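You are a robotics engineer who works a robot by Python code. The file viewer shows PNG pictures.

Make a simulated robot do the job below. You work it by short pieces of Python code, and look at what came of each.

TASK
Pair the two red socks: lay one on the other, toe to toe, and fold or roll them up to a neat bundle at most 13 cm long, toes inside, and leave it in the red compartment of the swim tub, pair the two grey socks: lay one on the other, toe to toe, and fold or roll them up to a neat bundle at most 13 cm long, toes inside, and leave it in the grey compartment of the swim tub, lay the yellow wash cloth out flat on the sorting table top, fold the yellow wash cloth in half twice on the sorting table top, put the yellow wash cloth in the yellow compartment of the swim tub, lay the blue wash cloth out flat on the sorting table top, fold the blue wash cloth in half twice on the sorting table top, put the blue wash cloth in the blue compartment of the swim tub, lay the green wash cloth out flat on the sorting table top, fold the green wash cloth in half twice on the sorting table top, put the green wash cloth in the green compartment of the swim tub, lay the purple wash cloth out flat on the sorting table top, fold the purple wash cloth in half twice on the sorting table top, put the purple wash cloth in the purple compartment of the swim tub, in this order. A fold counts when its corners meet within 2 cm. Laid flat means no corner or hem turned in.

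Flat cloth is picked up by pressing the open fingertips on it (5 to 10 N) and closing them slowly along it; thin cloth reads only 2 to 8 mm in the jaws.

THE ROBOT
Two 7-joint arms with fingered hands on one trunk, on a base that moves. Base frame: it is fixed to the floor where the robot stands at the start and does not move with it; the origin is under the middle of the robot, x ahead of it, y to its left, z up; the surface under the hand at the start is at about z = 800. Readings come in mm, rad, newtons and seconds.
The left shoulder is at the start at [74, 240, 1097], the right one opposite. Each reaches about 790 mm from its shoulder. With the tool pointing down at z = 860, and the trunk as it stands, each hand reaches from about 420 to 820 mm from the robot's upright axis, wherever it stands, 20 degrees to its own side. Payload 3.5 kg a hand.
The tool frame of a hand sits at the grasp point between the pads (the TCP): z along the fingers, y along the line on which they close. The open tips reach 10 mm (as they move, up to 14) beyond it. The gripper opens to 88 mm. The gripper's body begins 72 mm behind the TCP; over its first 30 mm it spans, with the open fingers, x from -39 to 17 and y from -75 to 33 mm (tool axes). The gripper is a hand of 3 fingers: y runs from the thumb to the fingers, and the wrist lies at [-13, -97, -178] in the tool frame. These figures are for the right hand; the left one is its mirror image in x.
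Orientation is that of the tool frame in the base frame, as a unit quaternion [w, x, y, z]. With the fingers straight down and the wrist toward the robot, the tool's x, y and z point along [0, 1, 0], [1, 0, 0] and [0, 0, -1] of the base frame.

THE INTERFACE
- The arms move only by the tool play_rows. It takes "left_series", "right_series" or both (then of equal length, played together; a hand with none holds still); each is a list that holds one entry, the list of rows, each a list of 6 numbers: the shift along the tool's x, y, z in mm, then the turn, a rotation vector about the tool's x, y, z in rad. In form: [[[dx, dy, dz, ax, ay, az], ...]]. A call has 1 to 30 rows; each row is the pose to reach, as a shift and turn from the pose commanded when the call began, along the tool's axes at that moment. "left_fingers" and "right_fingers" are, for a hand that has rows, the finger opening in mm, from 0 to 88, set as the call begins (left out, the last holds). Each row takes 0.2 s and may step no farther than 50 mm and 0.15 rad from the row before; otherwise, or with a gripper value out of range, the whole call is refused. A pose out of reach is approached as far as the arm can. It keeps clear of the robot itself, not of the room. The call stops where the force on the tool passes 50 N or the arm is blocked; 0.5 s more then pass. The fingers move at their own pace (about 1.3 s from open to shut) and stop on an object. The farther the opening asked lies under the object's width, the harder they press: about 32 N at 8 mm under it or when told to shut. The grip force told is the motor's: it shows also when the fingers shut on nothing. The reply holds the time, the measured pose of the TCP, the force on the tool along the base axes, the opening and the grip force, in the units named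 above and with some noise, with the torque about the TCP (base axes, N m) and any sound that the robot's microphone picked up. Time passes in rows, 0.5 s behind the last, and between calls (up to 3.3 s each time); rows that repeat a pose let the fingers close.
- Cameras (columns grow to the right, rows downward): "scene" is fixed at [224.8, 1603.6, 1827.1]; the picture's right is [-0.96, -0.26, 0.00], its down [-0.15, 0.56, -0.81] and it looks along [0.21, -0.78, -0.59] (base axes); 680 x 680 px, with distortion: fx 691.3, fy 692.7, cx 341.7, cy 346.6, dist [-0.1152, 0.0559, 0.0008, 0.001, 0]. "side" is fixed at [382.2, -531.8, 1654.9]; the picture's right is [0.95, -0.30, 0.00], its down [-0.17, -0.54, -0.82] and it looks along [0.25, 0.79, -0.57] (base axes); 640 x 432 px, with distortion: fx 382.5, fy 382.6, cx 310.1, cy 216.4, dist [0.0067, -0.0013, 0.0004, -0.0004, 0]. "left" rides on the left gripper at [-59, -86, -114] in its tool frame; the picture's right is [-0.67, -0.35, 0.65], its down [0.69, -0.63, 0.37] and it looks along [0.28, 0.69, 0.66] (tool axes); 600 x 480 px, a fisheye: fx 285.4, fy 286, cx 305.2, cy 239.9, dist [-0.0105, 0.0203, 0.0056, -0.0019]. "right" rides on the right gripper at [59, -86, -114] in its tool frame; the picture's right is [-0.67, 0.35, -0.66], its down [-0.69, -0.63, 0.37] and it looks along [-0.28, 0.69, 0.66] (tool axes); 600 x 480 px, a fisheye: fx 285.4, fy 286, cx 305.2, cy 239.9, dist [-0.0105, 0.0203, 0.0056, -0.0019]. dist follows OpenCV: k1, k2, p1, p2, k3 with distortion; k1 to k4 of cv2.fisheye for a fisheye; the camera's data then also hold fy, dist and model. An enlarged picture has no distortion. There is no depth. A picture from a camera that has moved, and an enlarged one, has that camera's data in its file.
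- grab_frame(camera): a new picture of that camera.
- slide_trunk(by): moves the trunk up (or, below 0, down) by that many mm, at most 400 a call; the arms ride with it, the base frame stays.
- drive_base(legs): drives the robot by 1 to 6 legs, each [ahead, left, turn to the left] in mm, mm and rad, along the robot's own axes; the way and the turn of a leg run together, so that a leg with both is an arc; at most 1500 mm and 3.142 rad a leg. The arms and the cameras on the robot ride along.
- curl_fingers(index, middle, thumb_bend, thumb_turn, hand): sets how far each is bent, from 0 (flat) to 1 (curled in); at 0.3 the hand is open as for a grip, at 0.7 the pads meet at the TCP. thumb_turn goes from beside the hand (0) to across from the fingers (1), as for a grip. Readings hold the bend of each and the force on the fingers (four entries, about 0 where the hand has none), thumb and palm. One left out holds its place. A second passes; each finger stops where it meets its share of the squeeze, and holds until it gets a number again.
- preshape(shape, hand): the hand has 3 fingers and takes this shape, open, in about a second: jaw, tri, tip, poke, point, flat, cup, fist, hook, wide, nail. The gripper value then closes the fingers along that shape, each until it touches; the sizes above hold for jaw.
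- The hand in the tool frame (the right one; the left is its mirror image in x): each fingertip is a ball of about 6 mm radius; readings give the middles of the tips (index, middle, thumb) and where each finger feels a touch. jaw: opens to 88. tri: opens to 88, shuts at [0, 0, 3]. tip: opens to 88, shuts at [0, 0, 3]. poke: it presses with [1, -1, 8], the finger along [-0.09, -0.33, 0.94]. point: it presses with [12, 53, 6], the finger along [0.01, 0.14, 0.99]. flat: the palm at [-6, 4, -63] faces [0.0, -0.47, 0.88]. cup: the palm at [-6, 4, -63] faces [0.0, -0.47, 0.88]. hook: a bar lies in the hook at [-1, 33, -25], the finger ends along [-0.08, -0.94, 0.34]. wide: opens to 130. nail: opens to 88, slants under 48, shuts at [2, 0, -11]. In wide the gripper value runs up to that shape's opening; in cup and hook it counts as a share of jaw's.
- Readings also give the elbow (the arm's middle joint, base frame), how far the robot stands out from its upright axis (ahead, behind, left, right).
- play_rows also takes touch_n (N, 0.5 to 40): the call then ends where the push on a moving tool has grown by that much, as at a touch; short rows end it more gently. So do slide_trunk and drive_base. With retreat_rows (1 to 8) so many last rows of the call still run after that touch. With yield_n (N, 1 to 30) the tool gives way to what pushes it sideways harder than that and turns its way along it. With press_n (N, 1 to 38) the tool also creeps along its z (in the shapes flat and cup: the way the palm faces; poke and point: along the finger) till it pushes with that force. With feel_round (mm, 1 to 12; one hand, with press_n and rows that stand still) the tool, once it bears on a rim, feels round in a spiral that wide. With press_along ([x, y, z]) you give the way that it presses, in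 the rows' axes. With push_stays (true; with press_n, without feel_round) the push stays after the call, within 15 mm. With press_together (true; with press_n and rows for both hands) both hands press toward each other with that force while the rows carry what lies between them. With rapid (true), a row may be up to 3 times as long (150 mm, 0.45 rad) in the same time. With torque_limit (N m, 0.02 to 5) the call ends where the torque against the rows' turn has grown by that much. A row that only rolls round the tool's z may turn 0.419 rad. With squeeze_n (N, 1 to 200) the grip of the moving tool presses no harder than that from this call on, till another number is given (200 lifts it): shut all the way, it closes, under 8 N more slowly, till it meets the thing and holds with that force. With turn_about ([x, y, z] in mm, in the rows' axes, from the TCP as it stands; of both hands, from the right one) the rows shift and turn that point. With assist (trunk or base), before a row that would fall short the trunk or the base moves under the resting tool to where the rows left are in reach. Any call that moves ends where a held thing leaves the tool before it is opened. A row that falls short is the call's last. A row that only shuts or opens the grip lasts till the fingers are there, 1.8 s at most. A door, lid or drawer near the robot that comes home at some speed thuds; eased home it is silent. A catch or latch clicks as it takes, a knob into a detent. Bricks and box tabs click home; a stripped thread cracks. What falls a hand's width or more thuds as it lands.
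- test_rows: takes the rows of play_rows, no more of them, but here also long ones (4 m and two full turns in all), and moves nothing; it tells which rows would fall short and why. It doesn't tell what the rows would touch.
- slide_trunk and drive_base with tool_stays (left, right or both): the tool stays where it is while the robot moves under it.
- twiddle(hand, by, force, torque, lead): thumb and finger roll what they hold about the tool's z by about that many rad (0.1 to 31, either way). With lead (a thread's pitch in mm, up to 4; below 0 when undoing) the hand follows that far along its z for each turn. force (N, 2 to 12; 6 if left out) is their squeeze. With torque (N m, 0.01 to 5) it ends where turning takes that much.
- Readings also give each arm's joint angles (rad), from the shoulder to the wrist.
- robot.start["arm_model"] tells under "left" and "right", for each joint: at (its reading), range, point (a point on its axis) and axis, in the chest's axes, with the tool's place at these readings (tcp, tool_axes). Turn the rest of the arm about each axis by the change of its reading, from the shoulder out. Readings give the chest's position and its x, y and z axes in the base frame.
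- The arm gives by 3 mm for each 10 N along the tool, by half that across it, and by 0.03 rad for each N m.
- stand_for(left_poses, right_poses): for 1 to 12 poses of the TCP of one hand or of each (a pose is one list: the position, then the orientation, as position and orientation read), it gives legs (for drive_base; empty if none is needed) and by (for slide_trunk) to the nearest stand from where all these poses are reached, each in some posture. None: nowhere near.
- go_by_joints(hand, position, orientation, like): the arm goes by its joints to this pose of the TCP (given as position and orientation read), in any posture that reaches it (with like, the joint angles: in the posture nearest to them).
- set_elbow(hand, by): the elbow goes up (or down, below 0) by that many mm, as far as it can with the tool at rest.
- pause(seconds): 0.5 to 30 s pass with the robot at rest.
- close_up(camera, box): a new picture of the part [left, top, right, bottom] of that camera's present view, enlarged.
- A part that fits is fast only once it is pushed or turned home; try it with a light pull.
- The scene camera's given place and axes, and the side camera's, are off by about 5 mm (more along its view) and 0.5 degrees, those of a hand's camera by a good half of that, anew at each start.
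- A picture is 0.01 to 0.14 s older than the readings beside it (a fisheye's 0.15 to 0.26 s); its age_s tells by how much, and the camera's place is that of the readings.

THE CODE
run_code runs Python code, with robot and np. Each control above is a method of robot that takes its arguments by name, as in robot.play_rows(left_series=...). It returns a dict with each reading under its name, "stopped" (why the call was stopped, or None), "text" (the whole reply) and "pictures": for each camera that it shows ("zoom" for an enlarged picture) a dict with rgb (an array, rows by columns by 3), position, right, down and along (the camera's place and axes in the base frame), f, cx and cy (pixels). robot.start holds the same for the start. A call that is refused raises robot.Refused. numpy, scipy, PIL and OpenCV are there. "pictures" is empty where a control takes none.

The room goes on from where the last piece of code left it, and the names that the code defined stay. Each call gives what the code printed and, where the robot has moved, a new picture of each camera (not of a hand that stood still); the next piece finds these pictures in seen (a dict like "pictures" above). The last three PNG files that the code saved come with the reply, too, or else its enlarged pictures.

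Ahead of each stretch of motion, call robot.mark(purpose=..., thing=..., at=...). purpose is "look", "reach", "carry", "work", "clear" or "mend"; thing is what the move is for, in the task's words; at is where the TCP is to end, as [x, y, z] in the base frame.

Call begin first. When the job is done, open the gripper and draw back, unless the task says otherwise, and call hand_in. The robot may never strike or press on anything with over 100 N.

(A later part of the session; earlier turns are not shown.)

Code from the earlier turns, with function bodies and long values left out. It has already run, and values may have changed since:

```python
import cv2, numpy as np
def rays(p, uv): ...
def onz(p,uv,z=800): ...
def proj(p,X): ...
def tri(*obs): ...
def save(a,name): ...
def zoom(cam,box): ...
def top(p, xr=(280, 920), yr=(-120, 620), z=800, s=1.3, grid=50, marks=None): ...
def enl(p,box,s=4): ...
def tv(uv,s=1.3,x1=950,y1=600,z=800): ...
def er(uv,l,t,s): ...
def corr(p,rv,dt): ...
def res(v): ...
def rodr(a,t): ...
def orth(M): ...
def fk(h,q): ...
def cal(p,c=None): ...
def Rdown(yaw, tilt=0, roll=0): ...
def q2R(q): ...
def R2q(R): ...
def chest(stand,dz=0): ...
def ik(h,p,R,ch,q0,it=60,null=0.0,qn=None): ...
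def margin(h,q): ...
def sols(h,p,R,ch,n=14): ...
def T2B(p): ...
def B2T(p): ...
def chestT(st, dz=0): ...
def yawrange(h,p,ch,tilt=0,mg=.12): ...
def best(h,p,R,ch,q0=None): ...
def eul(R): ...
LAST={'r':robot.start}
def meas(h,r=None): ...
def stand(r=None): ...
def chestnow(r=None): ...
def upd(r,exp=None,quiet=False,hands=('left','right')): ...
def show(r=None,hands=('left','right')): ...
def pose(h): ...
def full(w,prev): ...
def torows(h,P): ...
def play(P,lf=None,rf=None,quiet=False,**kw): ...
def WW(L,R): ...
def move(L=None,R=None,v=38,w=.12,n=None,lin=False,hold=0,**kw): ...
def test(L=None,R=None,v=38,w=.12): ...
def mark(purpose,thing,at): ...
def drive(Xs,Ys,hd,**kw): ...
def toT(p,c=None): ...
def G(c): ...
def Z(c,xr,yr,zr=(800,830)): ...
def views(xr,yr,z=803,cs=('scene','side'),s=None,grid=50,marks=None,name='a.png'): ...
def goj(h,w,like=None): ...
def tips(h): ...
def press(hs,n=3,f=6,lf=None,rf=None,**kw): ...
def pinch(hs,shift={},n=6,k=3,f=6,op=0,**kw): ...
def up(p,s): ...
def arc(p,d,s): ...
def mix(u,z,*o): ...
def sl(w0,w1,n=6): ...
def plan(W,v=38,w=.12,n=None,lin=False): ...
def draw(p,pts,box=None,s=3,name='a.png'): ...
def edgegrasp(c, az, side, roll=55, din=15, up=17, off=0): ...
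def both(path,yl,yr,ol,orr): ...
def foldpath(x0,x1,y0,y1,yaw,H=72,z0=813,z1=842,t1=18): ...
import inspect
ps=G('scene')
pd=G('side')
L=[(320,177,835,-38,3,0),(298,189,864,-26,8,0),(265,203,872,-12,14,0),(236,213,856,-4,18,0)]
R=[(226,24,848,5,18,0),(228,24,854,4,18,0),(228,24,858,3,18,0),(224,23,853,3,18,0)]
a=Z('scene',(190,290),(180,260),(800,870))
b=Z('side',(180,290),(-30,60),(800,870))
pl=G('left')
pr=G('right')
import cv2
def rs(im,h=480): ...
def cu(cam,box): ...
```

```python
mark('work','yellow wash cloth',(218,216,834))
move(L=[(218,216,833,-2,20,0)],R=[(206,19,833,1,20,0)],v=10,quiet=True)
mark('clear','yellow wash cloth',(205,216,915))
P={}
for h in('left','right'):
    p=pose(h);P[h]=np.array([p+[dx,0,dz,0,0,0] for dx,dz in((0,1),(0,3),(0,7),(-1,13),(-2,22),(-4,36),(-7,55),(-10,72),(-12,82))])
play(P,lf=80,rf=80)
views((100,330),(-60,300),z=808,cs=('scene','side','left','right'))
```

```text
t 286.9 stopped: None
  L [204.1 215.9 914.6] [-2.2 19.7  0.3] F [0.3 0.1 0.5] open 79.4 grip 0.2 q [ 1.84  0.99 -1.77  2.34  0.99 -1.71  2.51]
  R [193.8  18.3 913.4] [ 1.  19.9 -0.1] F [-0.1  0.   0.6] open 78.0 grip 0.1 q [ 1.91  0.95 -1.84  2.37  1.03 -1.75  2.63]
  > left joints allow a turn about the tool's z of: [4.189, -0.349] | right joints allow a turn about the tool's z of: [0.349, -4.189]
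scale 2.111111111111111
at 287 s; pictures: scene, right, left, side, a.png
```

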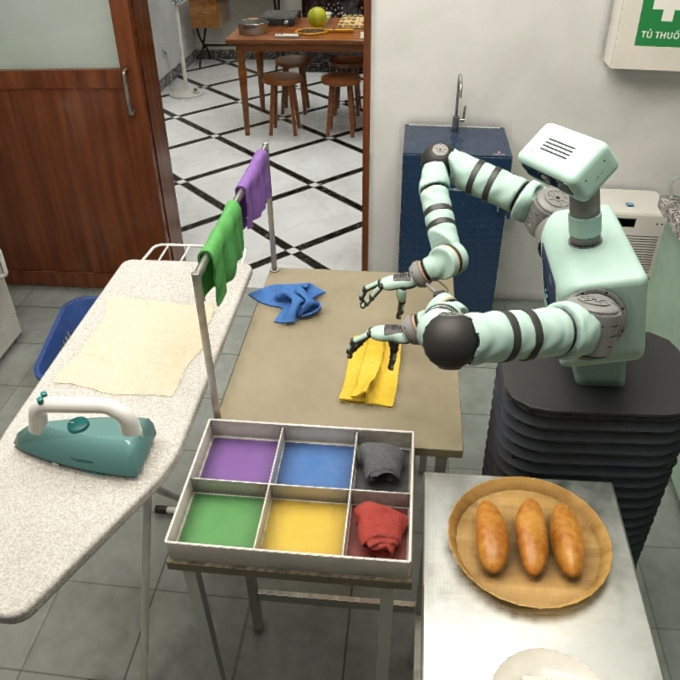

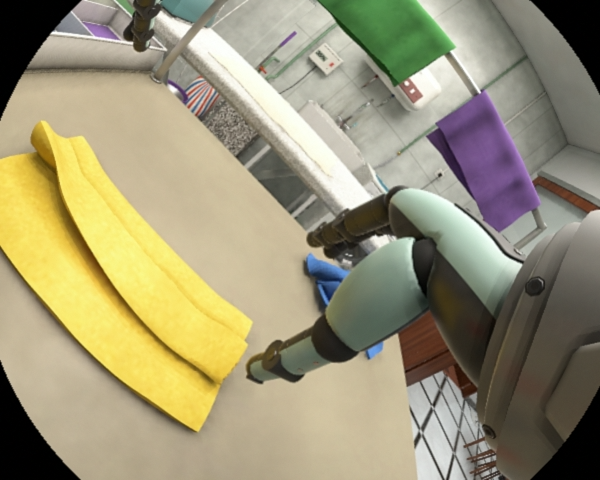

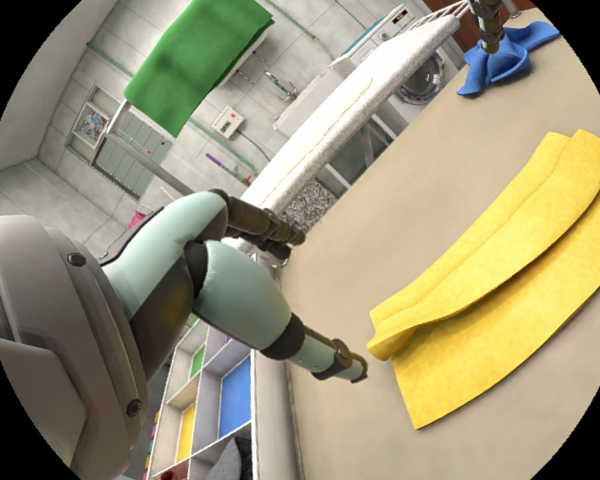

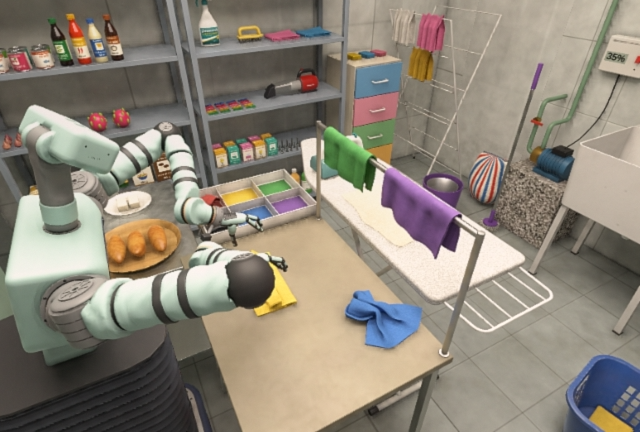

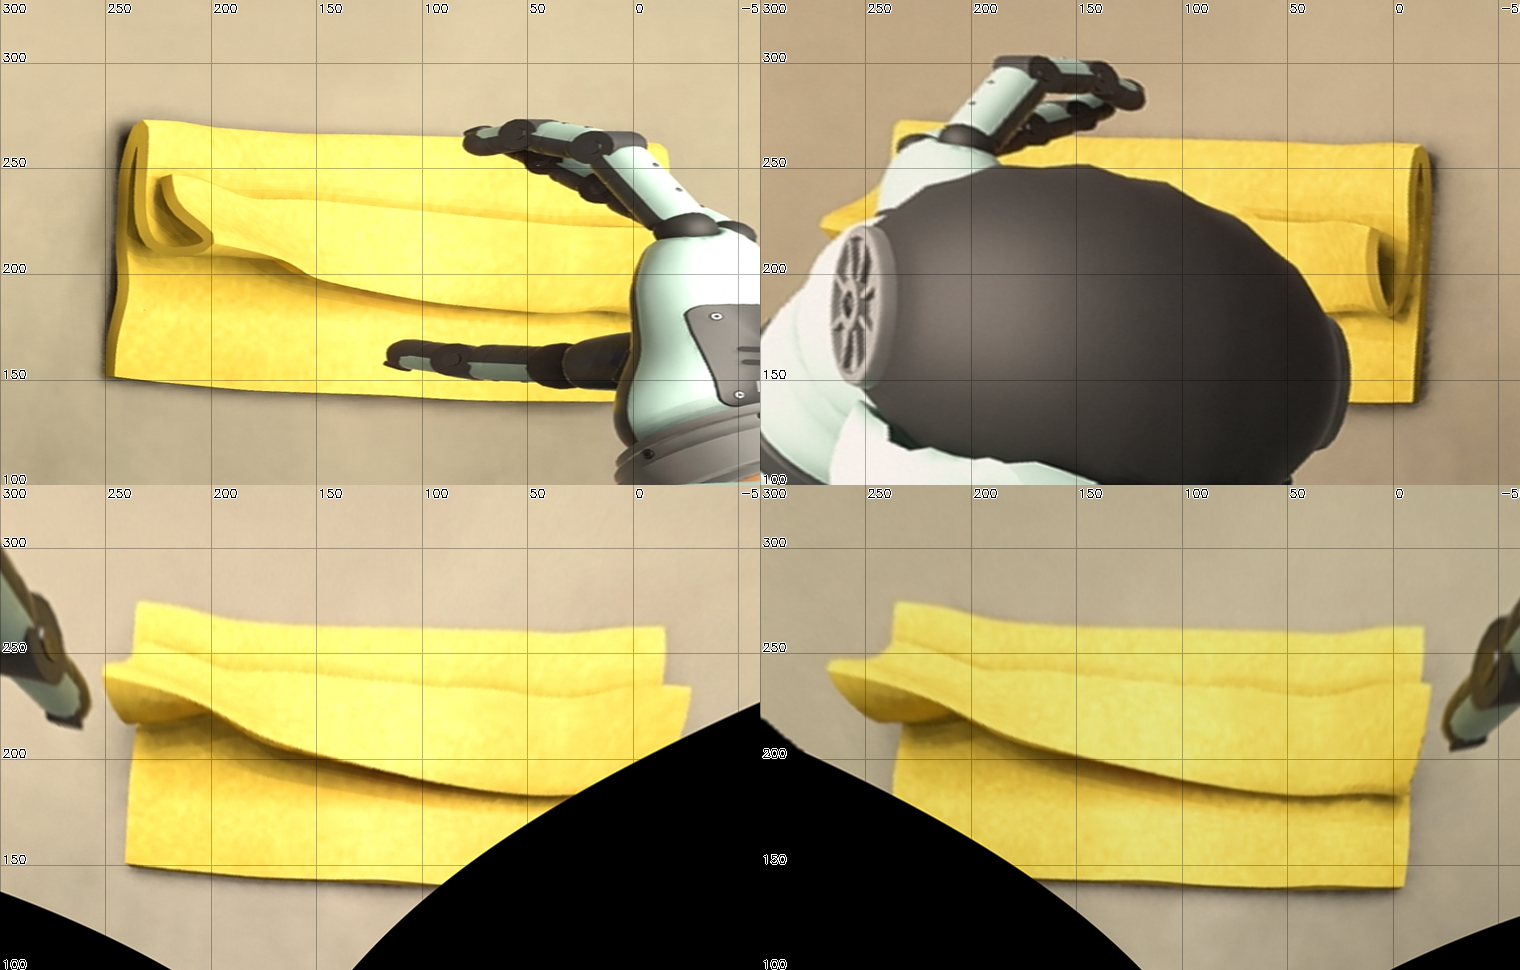

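```python
a=Z('scene',(170,290),(190,260),(800,850));b=Z('side',(160,280),(-30,40),(800,850))
save(np.concatenate([rs(a['rgb'],640),rs(b['rgb'],640)],1),'a.png');print(a['rgb'].shape,b['rgb'].shape)
def cup(cam,box):
    r=robot.close_up(camera=cam,box=box);return r['pictures']['zoom']
c=cup('left',[330,280,450,400]);d=cup('right',[170,290,290,410]);e=cup('right',[0,100,120,220]);f=cup('left',[500,100,600,200])
save(np.concatenate([np.concatenate([rs(c['rgb'],500),rs(d['rgb'],500)],1),np.concatenate([rs(e['rgb'],500),rs(f['rgb'],500)],1)],0),'b.png');print(c['rgb'].shape,f['rgb'].shape)
```

```text
(680, 680, 3) (435, 640, 3)
(600, 600, 3) (600, 600, 3)
at 287 s; pictures: a.png, b.png
```

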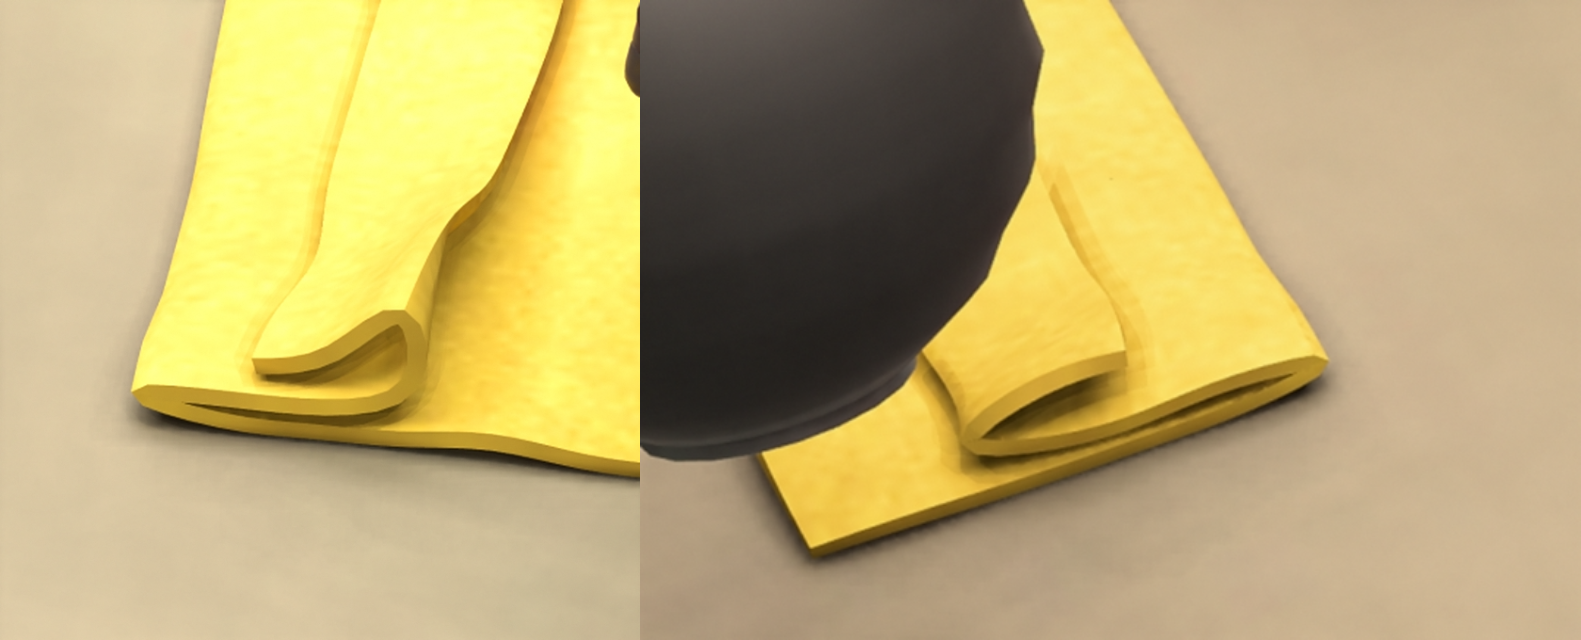

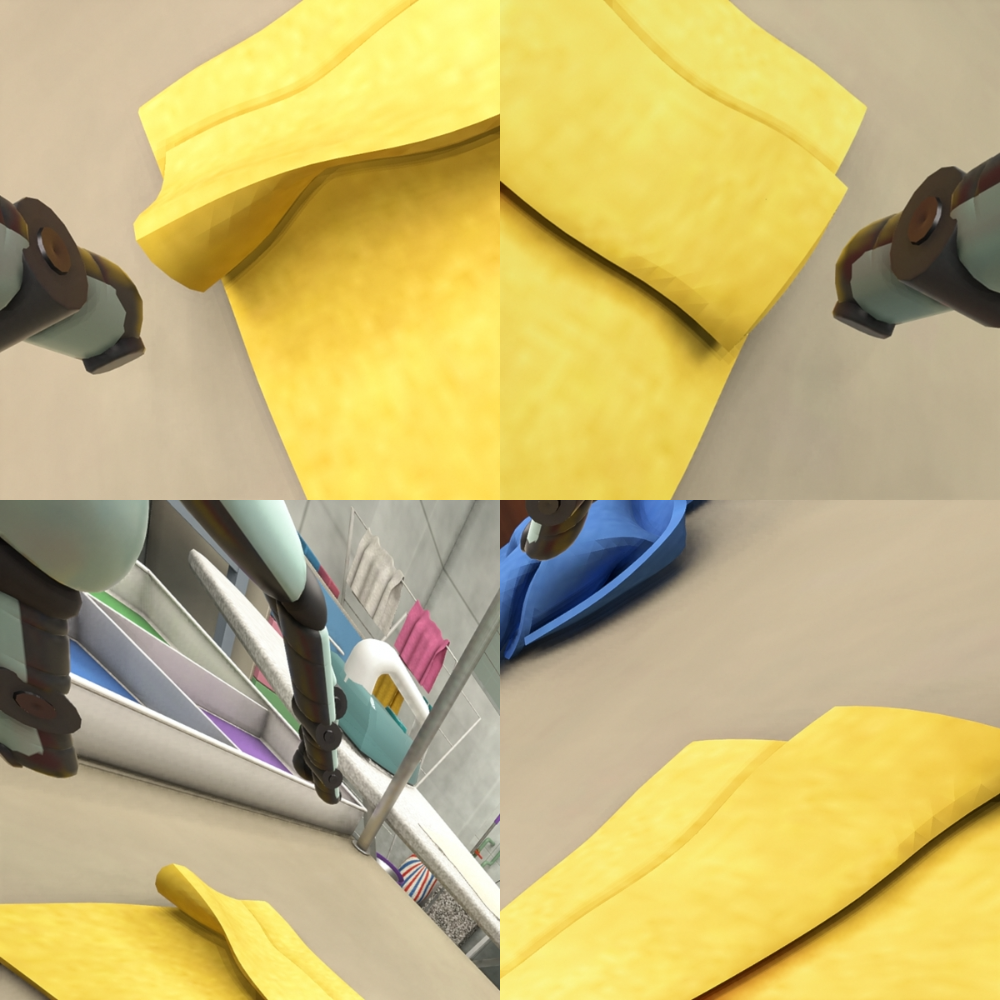

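```python
def ony(p,uv,Y):
    d=rays(p,uv); o=np.array(p['position']); r=o+d*((Y-o[1])/d[:,1:2]); return r[0] if np.ndim(uv)==1 else r
ka=680/640;kb=435/640
np.set_printoptions(precision=1,suppress=True)
c=toT(c,'left');d=toT(d,'right');e=toT(e,'right');f=toT(f,'left')
k=1.2
print('L hem corner',tri((a,(253*ka,359*ka)),(c,(166*k,152*k))))
print('L fold',tri((a,(135*ka,386*ka)),(c,(139*k,108*k))))
print('L apex',tri((a,(400*ka,311*ka)),(c,(136*k,228*k)),(e,(165*k,(867-500)*k))))
print('R hem corner',tri((b,((1126-640)*kb,352*kb)),(d,((848-500)*k,188*k)),(f,((835-500)*k,(706-500)*k))))
print('R fold',tri((b,((1326-640)*kb,357*kb)),(d,((866-500)*k,106*k)),(f,((692-500)*k,(741-500)*k))))
for uv in((253,366),(310,362),(360,335),(400,318),(418,350),(405,395),(350,406),(200,392),(135,395),(200,420),(350,435),(480,442),(630,468)):print(uv,ony(a,np.array(uv)*ka,237))
for uv in((1126,360),(1060,380),(1000,410),(968,440),(1020,442),(1130,410),(1230,375),(1326,362),(1230,405),(1000,485),(812,552)):print(uv,ony(b,(np.array(uv)-[640,0])*kb,-11))
```

```text
L hem corner (array([246.3, 229.3, 817. ]), [0.1, 0.1])
L fold (array([272. , 233.1, 809.9]), [0.3, 0.3])
L apex (array([213.1, 235. , 837.8]), [0.6, 2.5, 3.0])
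R hem corner (array([216.7,  -7.3, 828.2]), [0.7, 0.9, 0.9])
R fold (array([261.1, -13.5, 809.3]), [0.1, 0.5, 0.4])
(253, 366) [245.6 237.  821.5]
(310, 362) [233.  237.  823.7]
(360, 335) [222.1 237.  832.3]
(400, 318) [213.4 237.  837.9]
(418, 350) [209.3 237.  829.1]
(405, 395) [211.9 237.  815.9]
(350, 406) [224.  237.  811.7]
(200, 392) [257.3 237.  813. ]
(135, 395) [271.8 237.  810.9]
(200, 420) [257.3 237.  804.8]
(350, 435) [223.9 237.  803.2]
(480, 442) [195.  237.  803.6]
(630, 468) [161.7 237.  798.7]
(1126, 360) [214.5 -11.  829.7]
(1060, 380) [199.  -11.  831.4]
(1000, 410) [184.8 -11.  829.3]
(968, 440) [176.9 -11.  824. ]
(1020, 442) [188.6 -11.  817.2]
(1130, 410) [214.5 -11.  813.8]
(1230, 375) [238.7 -11.  812.6]
(1326, 362) [262.  -11.  804.8]
(1230, 405) [238.2 -11.  803.1]
(1000, 485) [183.1 -11.  806.3]
(812, 552) [139.6 -11.  808.4]
at 287 s; pictures: none, as the robot has not moved
```

```python
def tl(h):
    p=meas(h);print(type(p),p)
tl('left')
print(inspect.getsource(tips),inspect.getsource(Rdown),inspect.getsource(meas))
TH={}
for h in('left','right'):
    m=meas(h);R=Rdown(*m[3:]);t=(tips(h)-m[:3])@R;print(h,t);TH[h]=t[2]
def bytip(t,tip,ang): return tuple(np.array(tip,float)-Rdown(*ang)@t)+tuple(ang)
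aL=(-15,12,-52);aR=(15,12,52)
L=[bytip(TH['left'],p,aL) for p in[(224,268,850),(224,252,825)]]
R=[bytip(TH['right'],p,aR) for p in[(208,-42,848),(208,-26,823)]]
print(np.array(L),np.array(R))
test(L=L+[bytip(TH['left'],p,aL) for p in[(222,220,821),(195,217,848),(150,225,835)]],R=R+[bytip(TH['right'],p,aR) for p in[(205,8,821),(180,10,845),(135,5,835)]])
for w,h in((L[-1],'left'),(R[-1],'right')):
    Rm=Rdown(*w[3:]);sx=-1 if h=='left' else 1
    print(h,'wrist',w[:3]+Rm@[-13*sx,-97,-178],'body',[w[:3]+Rm@[x*sx,y,-72] for x in(-39,) for y in(-75,33)])
```

```text
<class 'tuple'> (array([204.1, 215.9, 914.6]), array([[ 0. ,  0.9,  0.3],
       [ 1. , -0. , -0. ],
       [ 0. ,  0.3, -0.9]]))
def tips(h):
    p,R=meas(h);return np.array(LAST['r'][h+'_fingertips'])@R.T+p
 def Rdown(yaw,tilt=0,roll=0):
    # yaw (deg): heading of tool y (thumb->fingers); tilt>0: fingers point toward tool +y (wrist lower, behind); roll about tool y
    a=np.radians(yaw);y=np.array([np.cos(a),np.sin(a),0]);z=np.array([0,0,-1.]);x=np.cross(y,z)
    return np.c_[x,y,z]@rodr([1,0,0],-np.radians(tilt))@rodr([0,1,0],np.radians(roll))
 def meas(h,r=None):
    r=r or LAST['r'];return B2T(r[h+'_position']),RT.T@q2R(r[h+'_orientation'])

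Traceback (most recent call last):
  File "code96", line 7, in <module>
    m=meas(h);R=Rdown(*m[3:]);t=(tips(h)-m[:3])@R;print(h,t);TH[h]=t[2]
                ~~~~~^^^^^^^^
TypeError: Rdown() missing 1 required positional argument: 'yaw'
at 287 s; pictures: none, as the robot has not moved
```

```python
def tt(h): return np.array(LAST['r'][h+'_fingertips'],float)
TH={h:tt(h)[2] for h in('left','right')};print(tt('left'),tt('right'))
def bytip(t,tip,ang): return tuple(np.array(tip,float)-Rdown(*ang)@t)+tuple(ang)
aL=(-15,12,-52);aR=(15,12,52)
L=[bytip(TH['left'],p,aL) for p in[(224,268,850),(224,252,825)]]
R=[bytip(TH['right'],p,aR) for p in[(208,-42,848),(208,-26,823)]]
print(np.array(L),np.array(R))
test(L=L+[bytip(TH['left'],p,aL) for p in[(222,220,821),(195,217,848),(150,225,835)]],R=R+[bytip(TH['right'],p,aR) for p in[(205,8,821),(180,10,845),(135,5,835)]])
for w,h in((L[-1],'left'),(R[-1],'right')):
    Rm=Rdown(*w[3:]);sx=-1 if h=='left' else 1
    print(h,'z',Rm[:,2]*100,'wrist',w[:3]+Rm@[-13*sx,-97,-178],'body',[w[:3]+Rm@[x*sx,y,-72] for x in(-39,) for y in(-75,33)],'tips',tt(h)@Rm.T+w[:3])
```

```text
[[ -4.8  45.8   3.2]
 [ 10.2  45.9   2.9]
 [  0.2 -47.4   1.5]] [[  3.7  42.3   3.8]
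 [ -9.7  45.    3.2]
 [ -0.4 -47.1   2.1]]
[[268.8 257.1 860.9 -15.   12.  -52. ]
 [268.8 241.1 835.9 -15.   12.  -52. ]] [[252.5 -31.5 859.4  15.   12.   52. ]
 [252.5 -15.5 834.4  15.   12.   52. ]]
19 rows: every row is in reach
left fingertips at the last pose, as now bent (base frame): [[515.0, 427.0, 857.0], [519.0, 436.0, 845.0], [426.0, 440.0, 834.0]]
right fingertips at the last pose, as now bent (base frame): [[524.0, 259.0, 856.0], [532.0, 253.0, 846.0], [446.0, 219.0, 835.0]]
left z [ -8.  -79.4 -60.2] wrist [195.6 414.2 912.9] body [array([216.1, 338.8, 833.6]), array([318.2, 311.5, 856.1])] tips [[310.3 224.3 847.2]
 [315.2 232.8 835.8]
 [224.  252.  825. ]]
right z [ -8.   79.4 -60.2] wrist [ 179.3 -188.6  911.4] body [array([ 199.8, -113.2,  832.1]), array([301.9, -85.9, 854.5])] tips [[291.    0.2 843.7]
 [297.9  -6.9 834.3]
 [208.  -26.  823. ]]
at 287 s; pictures: scene, side
```

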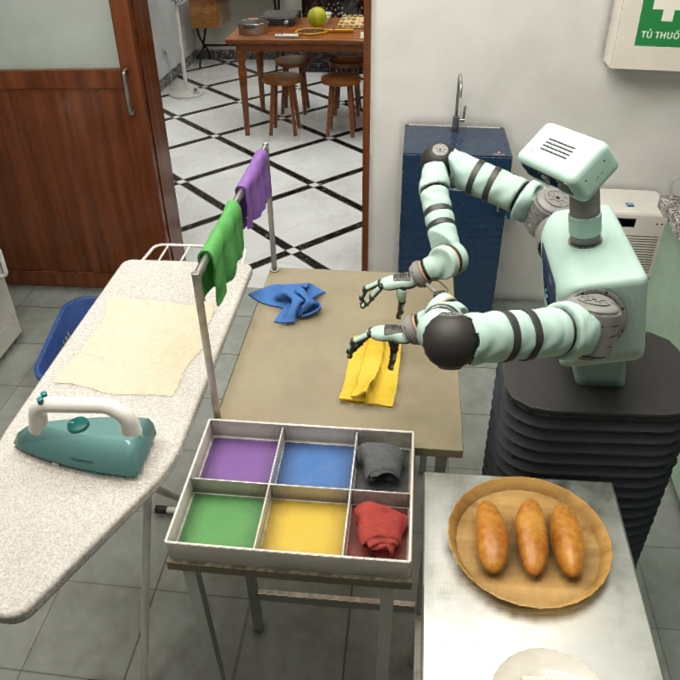

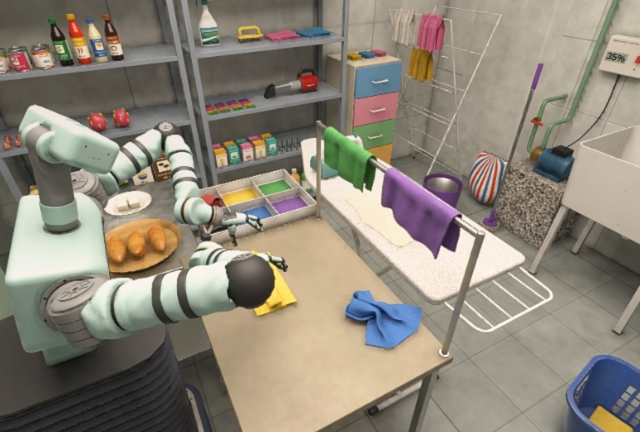

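```python
aL=(-15,11,-45);aR=(15,12,52)
mark('mend','yellow wash cloth',(268,241,836))
L=[bytip(TH['left'],p,aL) for p in[(218,262,856),(224,251,826)]]
R=[bytip(TH['right'],p,aR) for p in[(204,-36,854),(208,-25,824)]]
move(L=L,R=R,v=30)
print(tips('left')[2],tips('right')[2])
a=Z('scene',(170,290),(190,280),(800,850));b=Z('side',(160,280),(-50,40),(800,850))
save(np.concatenate([rs(a['rgb'],560),rs(b['rgb'],560)],1),'a.png')
```

```text
t 290.3 stopped: None
  L [269.4 239.9 836.1] [-14.8  10.9 -44.8] F [0.  0.6 0.5] open 79.4 grip 0.1 q [ 1.3  1.2 -1.5  1.7  0.3  0.1  1.9]
  R [254.  -15.7 834.2] [14.8 12.1 51.8] F [1.2 0.1 1.6] open 78.0 grip 0.0 q [ 1.   1.2 -1.3  1.7 -0.1  0.2  2.2]
  > left joints allow a turn about the tool's z of: [1.745, -1.047] | right joints allow a turn about the tool's z of: [1.047, -1.92]
[224.4 250.9 825.9] [209.5 -26.  822.8]
at 290 s; pictures: scene, right, left, side, a.png
```

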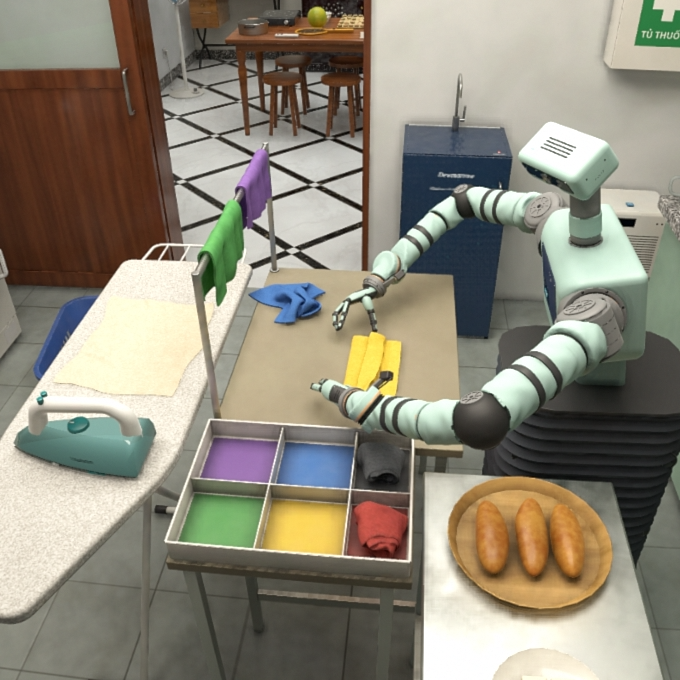

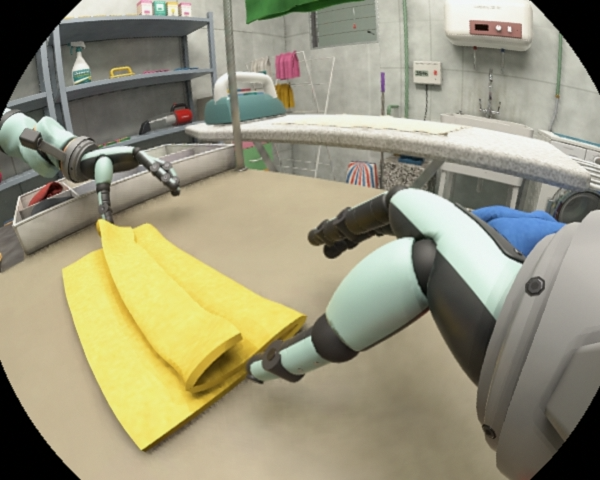

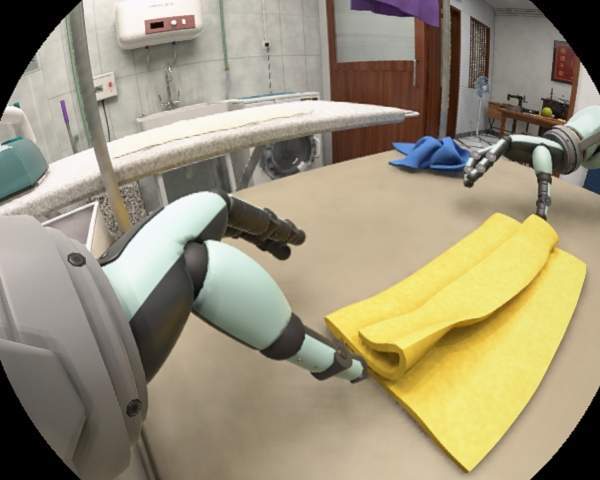

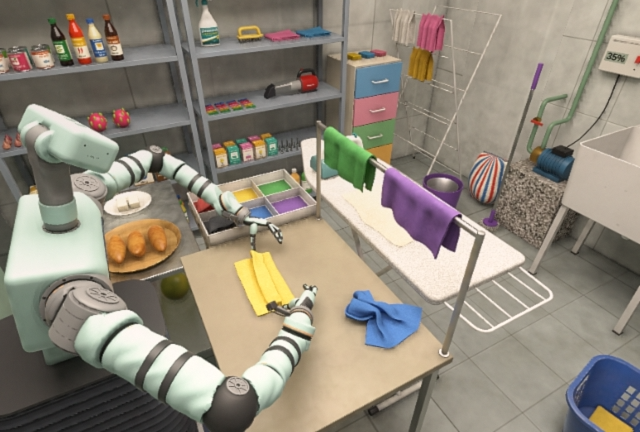

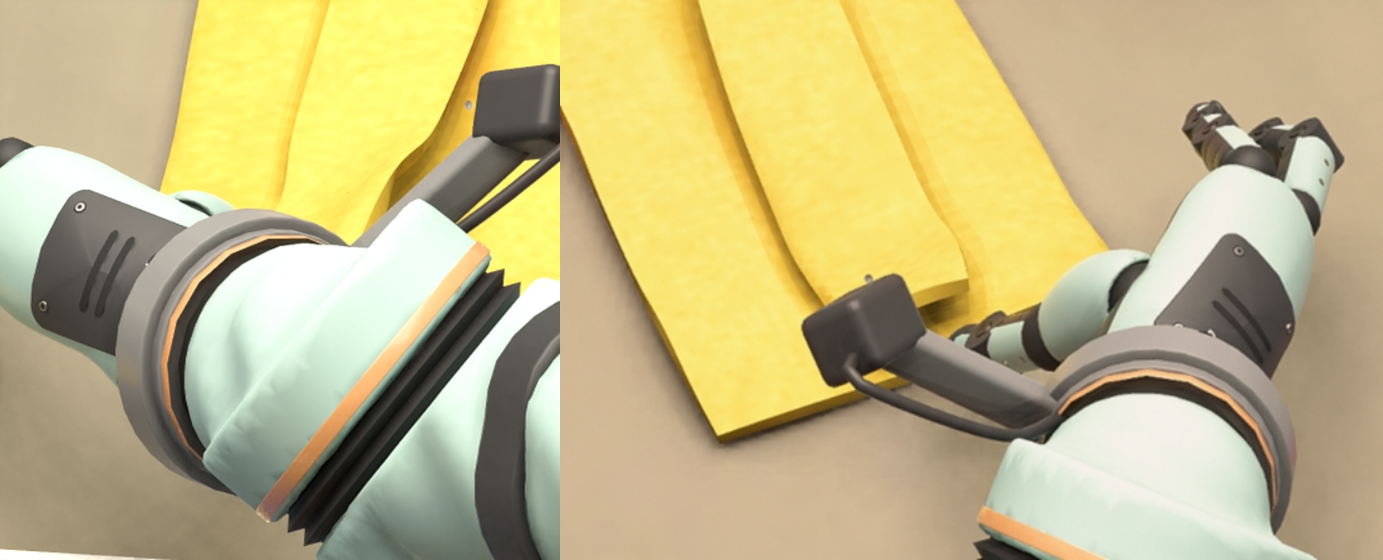

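```python
def ZH(c,box): return toT(robot.close_up(camera=c,box=box)['pictures']['zoom'],c)
def dots(p,pts,col=(255,0,0)):
    im=np.ascontiguousarray(p['rgb']).copy()
    for u in proj(p,np.array(pts,float).reshape(-1,3)): cv2.circle(im,(int(u[0]),int(u[1])),4,col,-1)
    return im
c=ZH('left',[310,290,440,420]);d=ZH('right',[160,290,290,420])
save(np.concatenate([dots(c,[tips('left')[2],(223,235,823),(222,222,821),(246.3,229.3,817),(213,235,838)]),dots(d,[tips('right')[2],(207,-9,821),(205,6,821),(216.7,-7.3,828.2)])],1),'a.png')
```

```text
at 290 s; pictures: a.png
```

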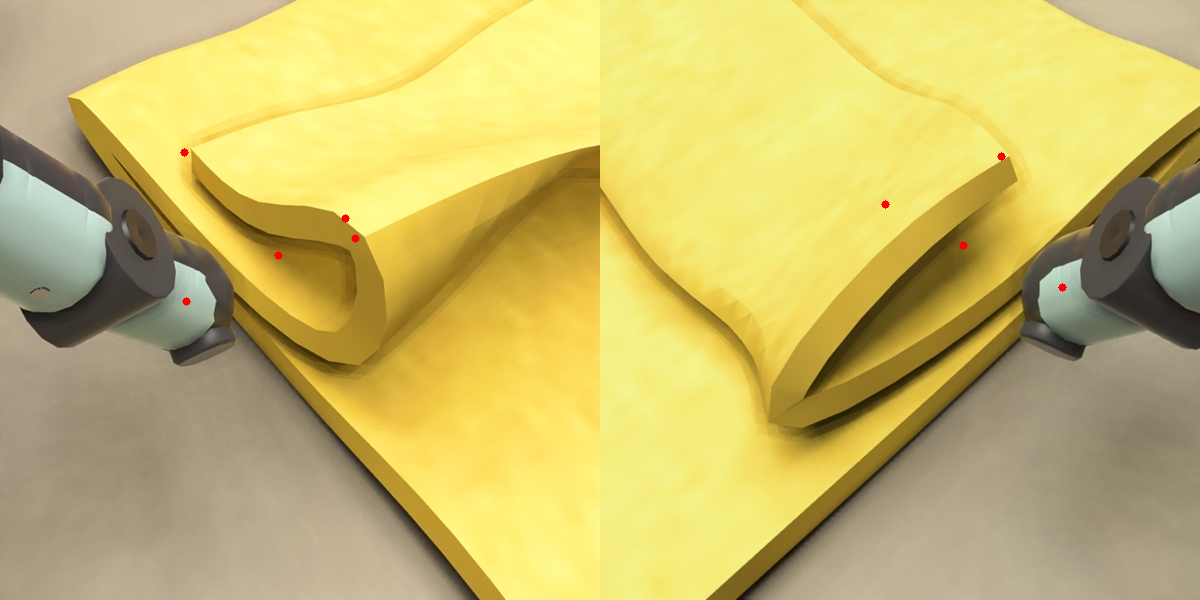

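```python
L=[bytip(TH['left'],p,aL) for p in[(221.5,238,822),(220,223,821),(216,215,830)]]
R=[bytip(TH['right'],p,aR) for p in[(206,-10,820.5),(204,5,821),(201,13,831)]]
move(L=L,R=R,v=8)
print(tips('left')[2],tips('right')[2])
```

```text
t 292.4 stopped: None
  L [262.7 206.1 840.1] [-14.7  10.8 -44.9] F [ 0.1 -0.2 -0.1] open 79.4 grip 0.1 q [ 1.3  1.1 -1.5  1.8  0.3 -0.   2. ]
  R [243.3  23.5 843.1] [14.8 12.1 51.8] F [ 0.3  0.  -0.3] open 78.0 grip 0.1 q [ 1.1  1.1 -1.3  1.8 -0.   0.1  2.2]
  > left joints allow a turn about the tool's z of: [2.269, -2.443] | right joints allow a turn about the tool's z of: [1.222, -6.283]
[217.7 217.  830. ] [198.8  13.2 831.7]
at 292 s; pictures: scene, right, left, side
```

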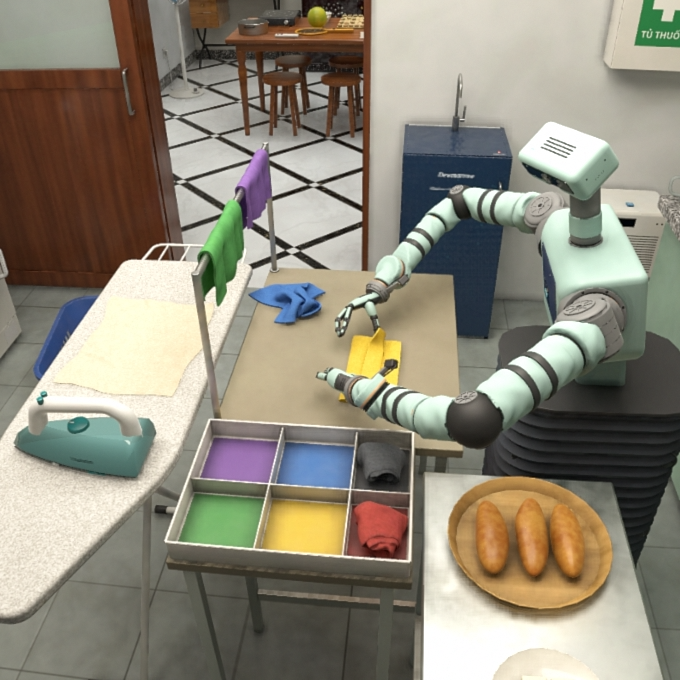

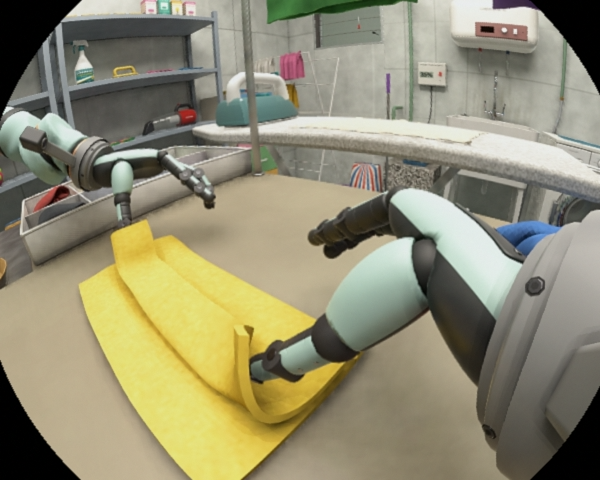

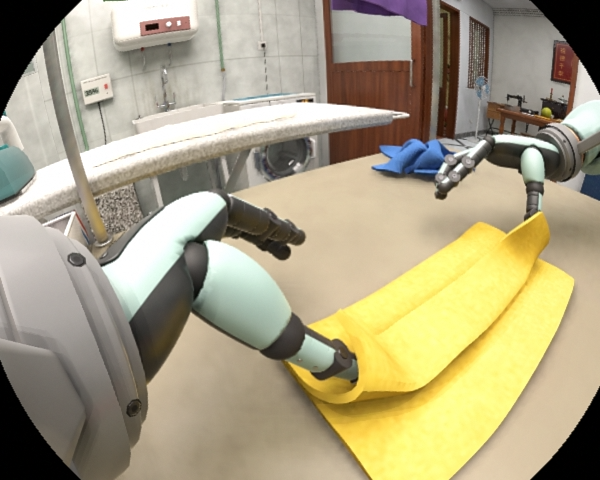

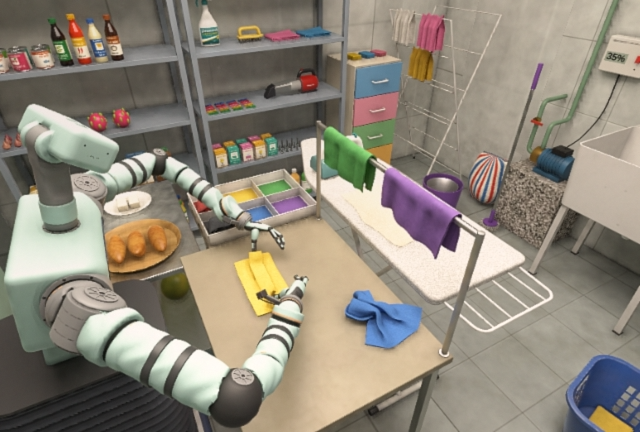

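```python
L=[bytip(TH['left'],p,aL) for p in[(207,203,834),(193,190,835),(174,182,830)]]
R=[bytip(TH['right'],p,aR) for p in[(192,26,833),(179,39,833),(162,47,829)]]
move(L=L,R=R,v=10)
print(tips('left')[2],tips('right')[2])
```

```text
t 294.4 stopped: None
  L [217.6 167.8 840.5] [-14.6  10.8 -44.9] F [-0.6  0.1  0. ] open 79.4 grip 0.0 q [ 1.2  1.1 -1.4  1.9  0.3 -0.3  2.1]
  R [205.6  56.7 840.4] [14.8 12.1 51.8] F [-0.2  0.1  0. ] open 78.0 grip 0.2 q [ 1.1  1.1 -1.3  1.9 -0.  -0.1  2.2]
  > left joints allow a turn about the tool's z of: [6.283, -2.443] | right joints allow a turn about the tool's z of: [2.443, -6.283]
[172.6 178.6 830.5] [161.1  46.4 829. ]
at 295 s; pictures: scene, right, left, side
```

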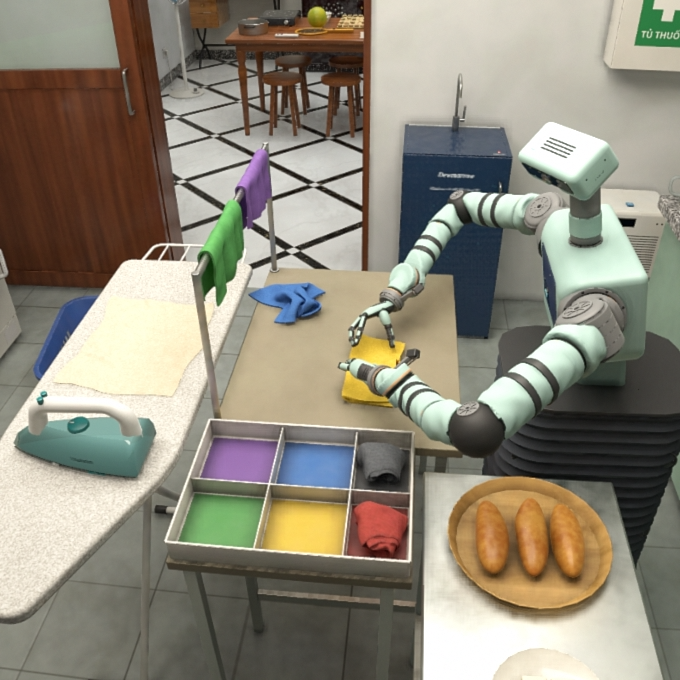

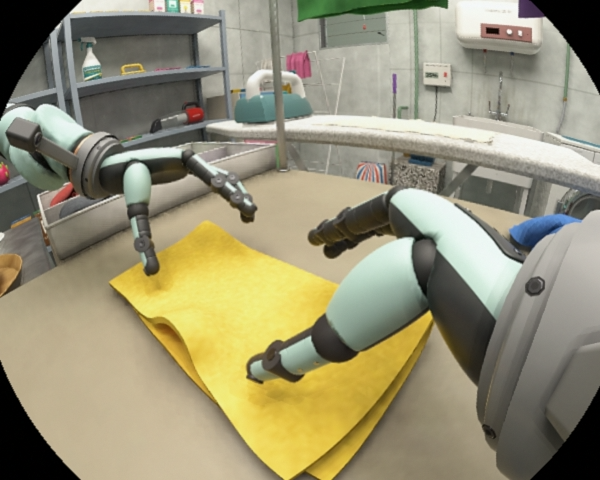

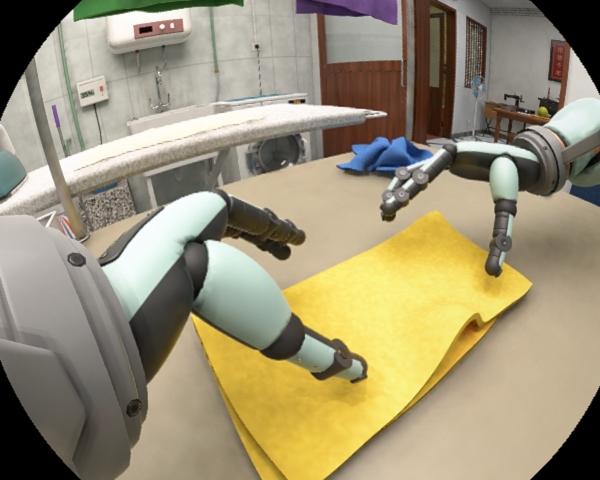

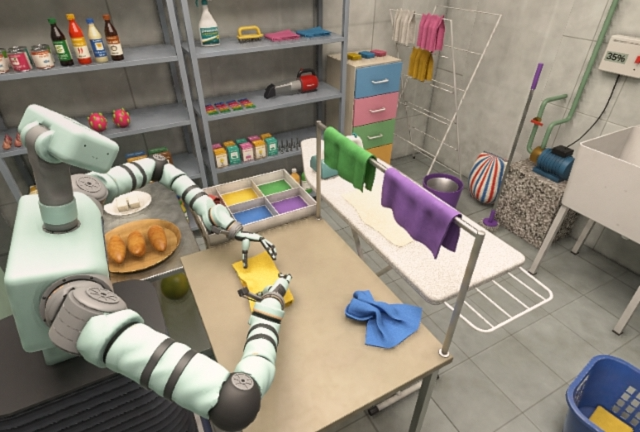

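```python
ps=views((100,330),(-60,300),z=806,cs=('scene','side','left','right'))
```

```text
scale 2.111111111111111
at 295 s; pictures: a.png
```

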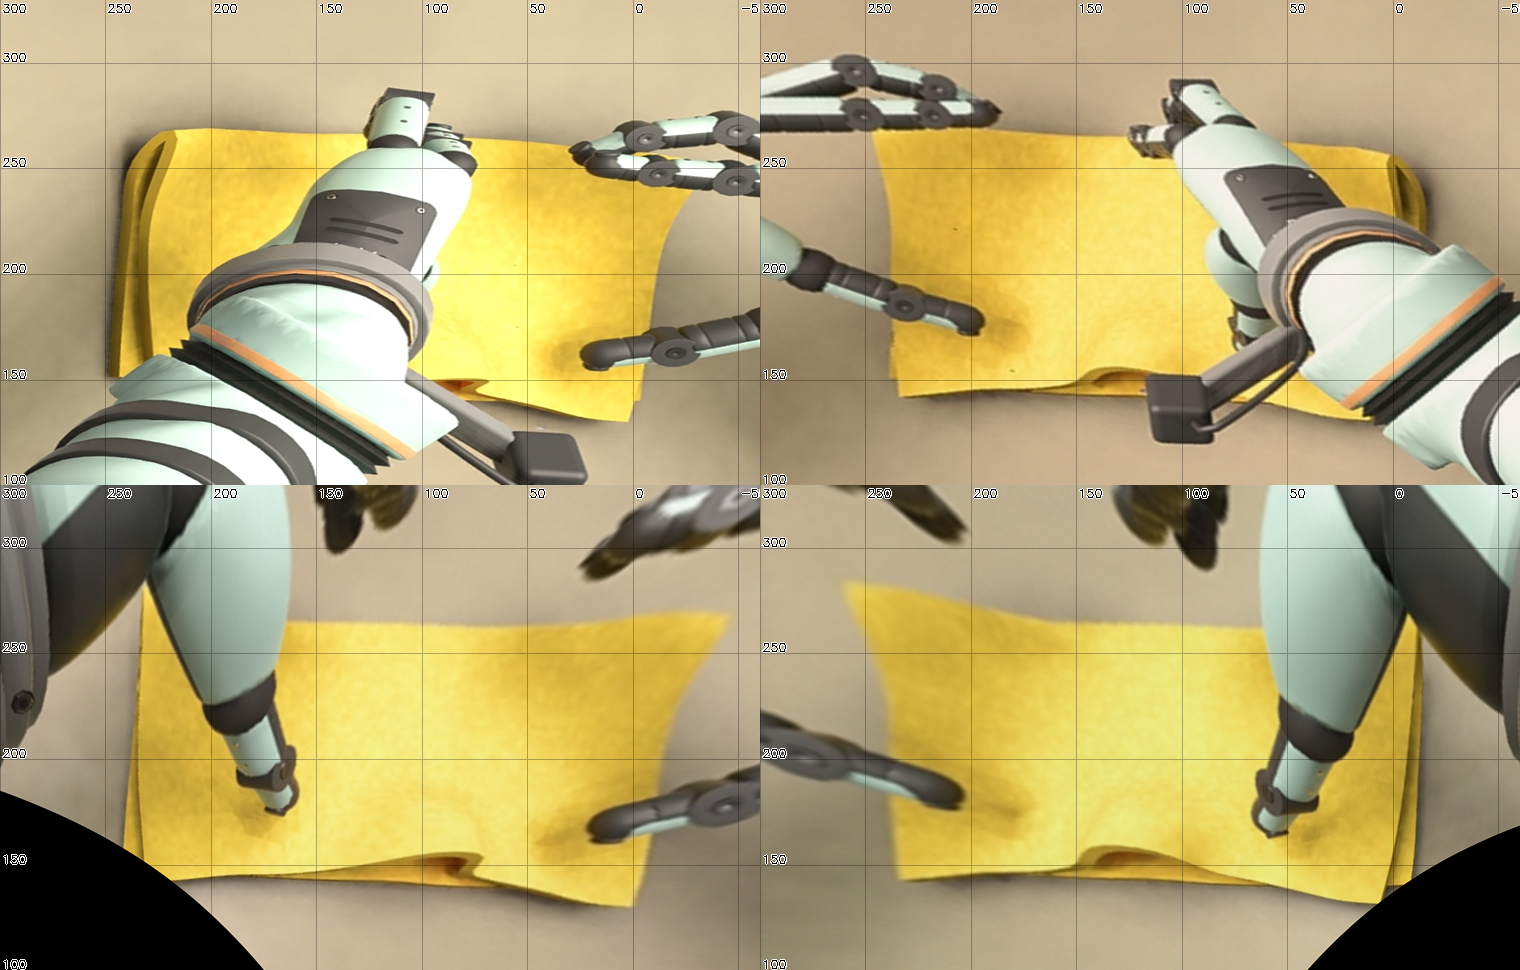

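```python
r=LAST['r'];print([k for k in r.keys()]);print(B2T(r['left_elbow']),B2T(r['right_elbow']))
L=[(215,215,880,-25,10,-35),(200,310,915,-45,12,-15),(190,385,935,-65,15,0)]
R=[(206,70,875,10,8,40),(208,160,875,2,2,12),(209,217,838,-2,0,0)]
test(L=L,R=R)
arc=[(209,213,835,-2,0,5),(208,195,868,-2,0,15),(207,160,892,-2,0,28),(205,115,897,-2,0,42),(203,70,882,-2,0,55),(202,42,857,-2,0,65)]
test(R=R+[(209,217,818)]+arc)
```

```text
['stopped', 'text', 'time_s', 'left_position', 'left_orientation', 'left_ft_force', 'left_moment', 'left_opening', 'left_finger_force', 'left_shape', 'left_bend', 'left_finger forces', 'left_fingertips', 'left_joint angles', 'left_elbow', 'right_position', 'right_orientation', 'right_ft_force', 'right_moment', 'right_opening', 'right_finger_force', 'right_shape', 'right_bend', 'right_finger forces', 'right_fingertips', 'right_joint angles', 'right_elbow', "left joints allow a turn about the tool's z of", "right joints allow a turn about the tool's z of", 'trunk travel left (down, up)', 'robot x, y, heading', 'stands out', 'chest position', 'chest axes', 'pictures']
[   3.1  558.4 1046.7] [ -14.6 -345.7 1021.8]
12 rows: every row is in reach
left fingertips at the last pose, as now bent (base frame): [[459.0, 565.0, 943.0], [471.0, 574.0, 943.0], [412.0, 642.0, 920.0]]
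right fingertips at the last pose, as now bent (base frame): [[528.0, 451.0, 834.0], [531.0, 438.0, 836.0], [437.0, 435.0, 836.0]]
20 rows: every row is in reach
right fingertips at the last pose, as now bent (base frame): [[550.0, 279.0, 859.0], [552.0, 272.0, 847.0], [459.0, 263.0, 856.0]]
at 295 s; pictures: scene, side
```

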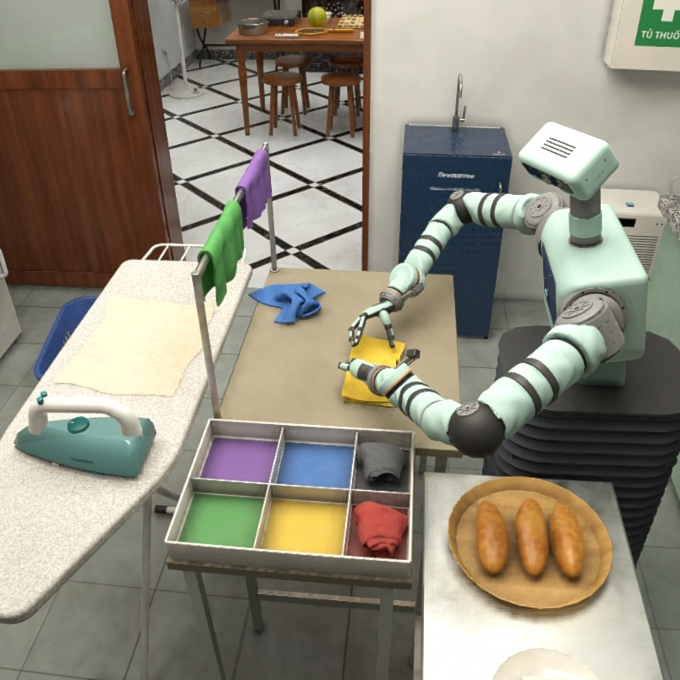

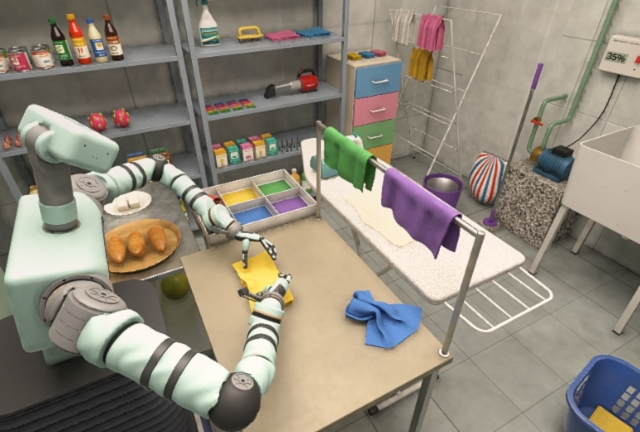

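```python
mark('reach','yellow wash cloth',(209,217,830))
L=[(215,225,885,-25,10,-35),(200,325,920,-45,12,-15),(190,395,935,-65,15,0)]
R=[(206,70,875,10,8,40),(208,160,872,2,2,12),(209,217,832,-2,0,0)]
move(L=L,R=R,rf=52,lf=56)
ps=views((100,330),(-60,300),z=808,cs=('scene','side','left','right'),marks=list(tips('right')))
```

```text
t 298.1 stopped: None
  L [192.8 395.9 934.9] [-65.   14.9  -0.1] F [-0.1  0.2 -0.5] open 59.9 grip 0.1 q [ 2.   1.7 -2.2  1.9 -0.4  0.7  1.5]
  R [209.1 217.9 834.3] [-1.7  0.   0.2] F [0.3 1.4 0.8] open 53.0 grip 0.0 q [ 2.   0.2 -1.9  1.5  1.5 -1.4  2.4]
  > left joints allow a turn about the tool's z of: [5.411, -0.349] | right joints allow a turn about the tool's z of: [0.698, -1.047]
scale 2.111111111111111
at 298 s; pictures: scene, right, left, side, a.png
```

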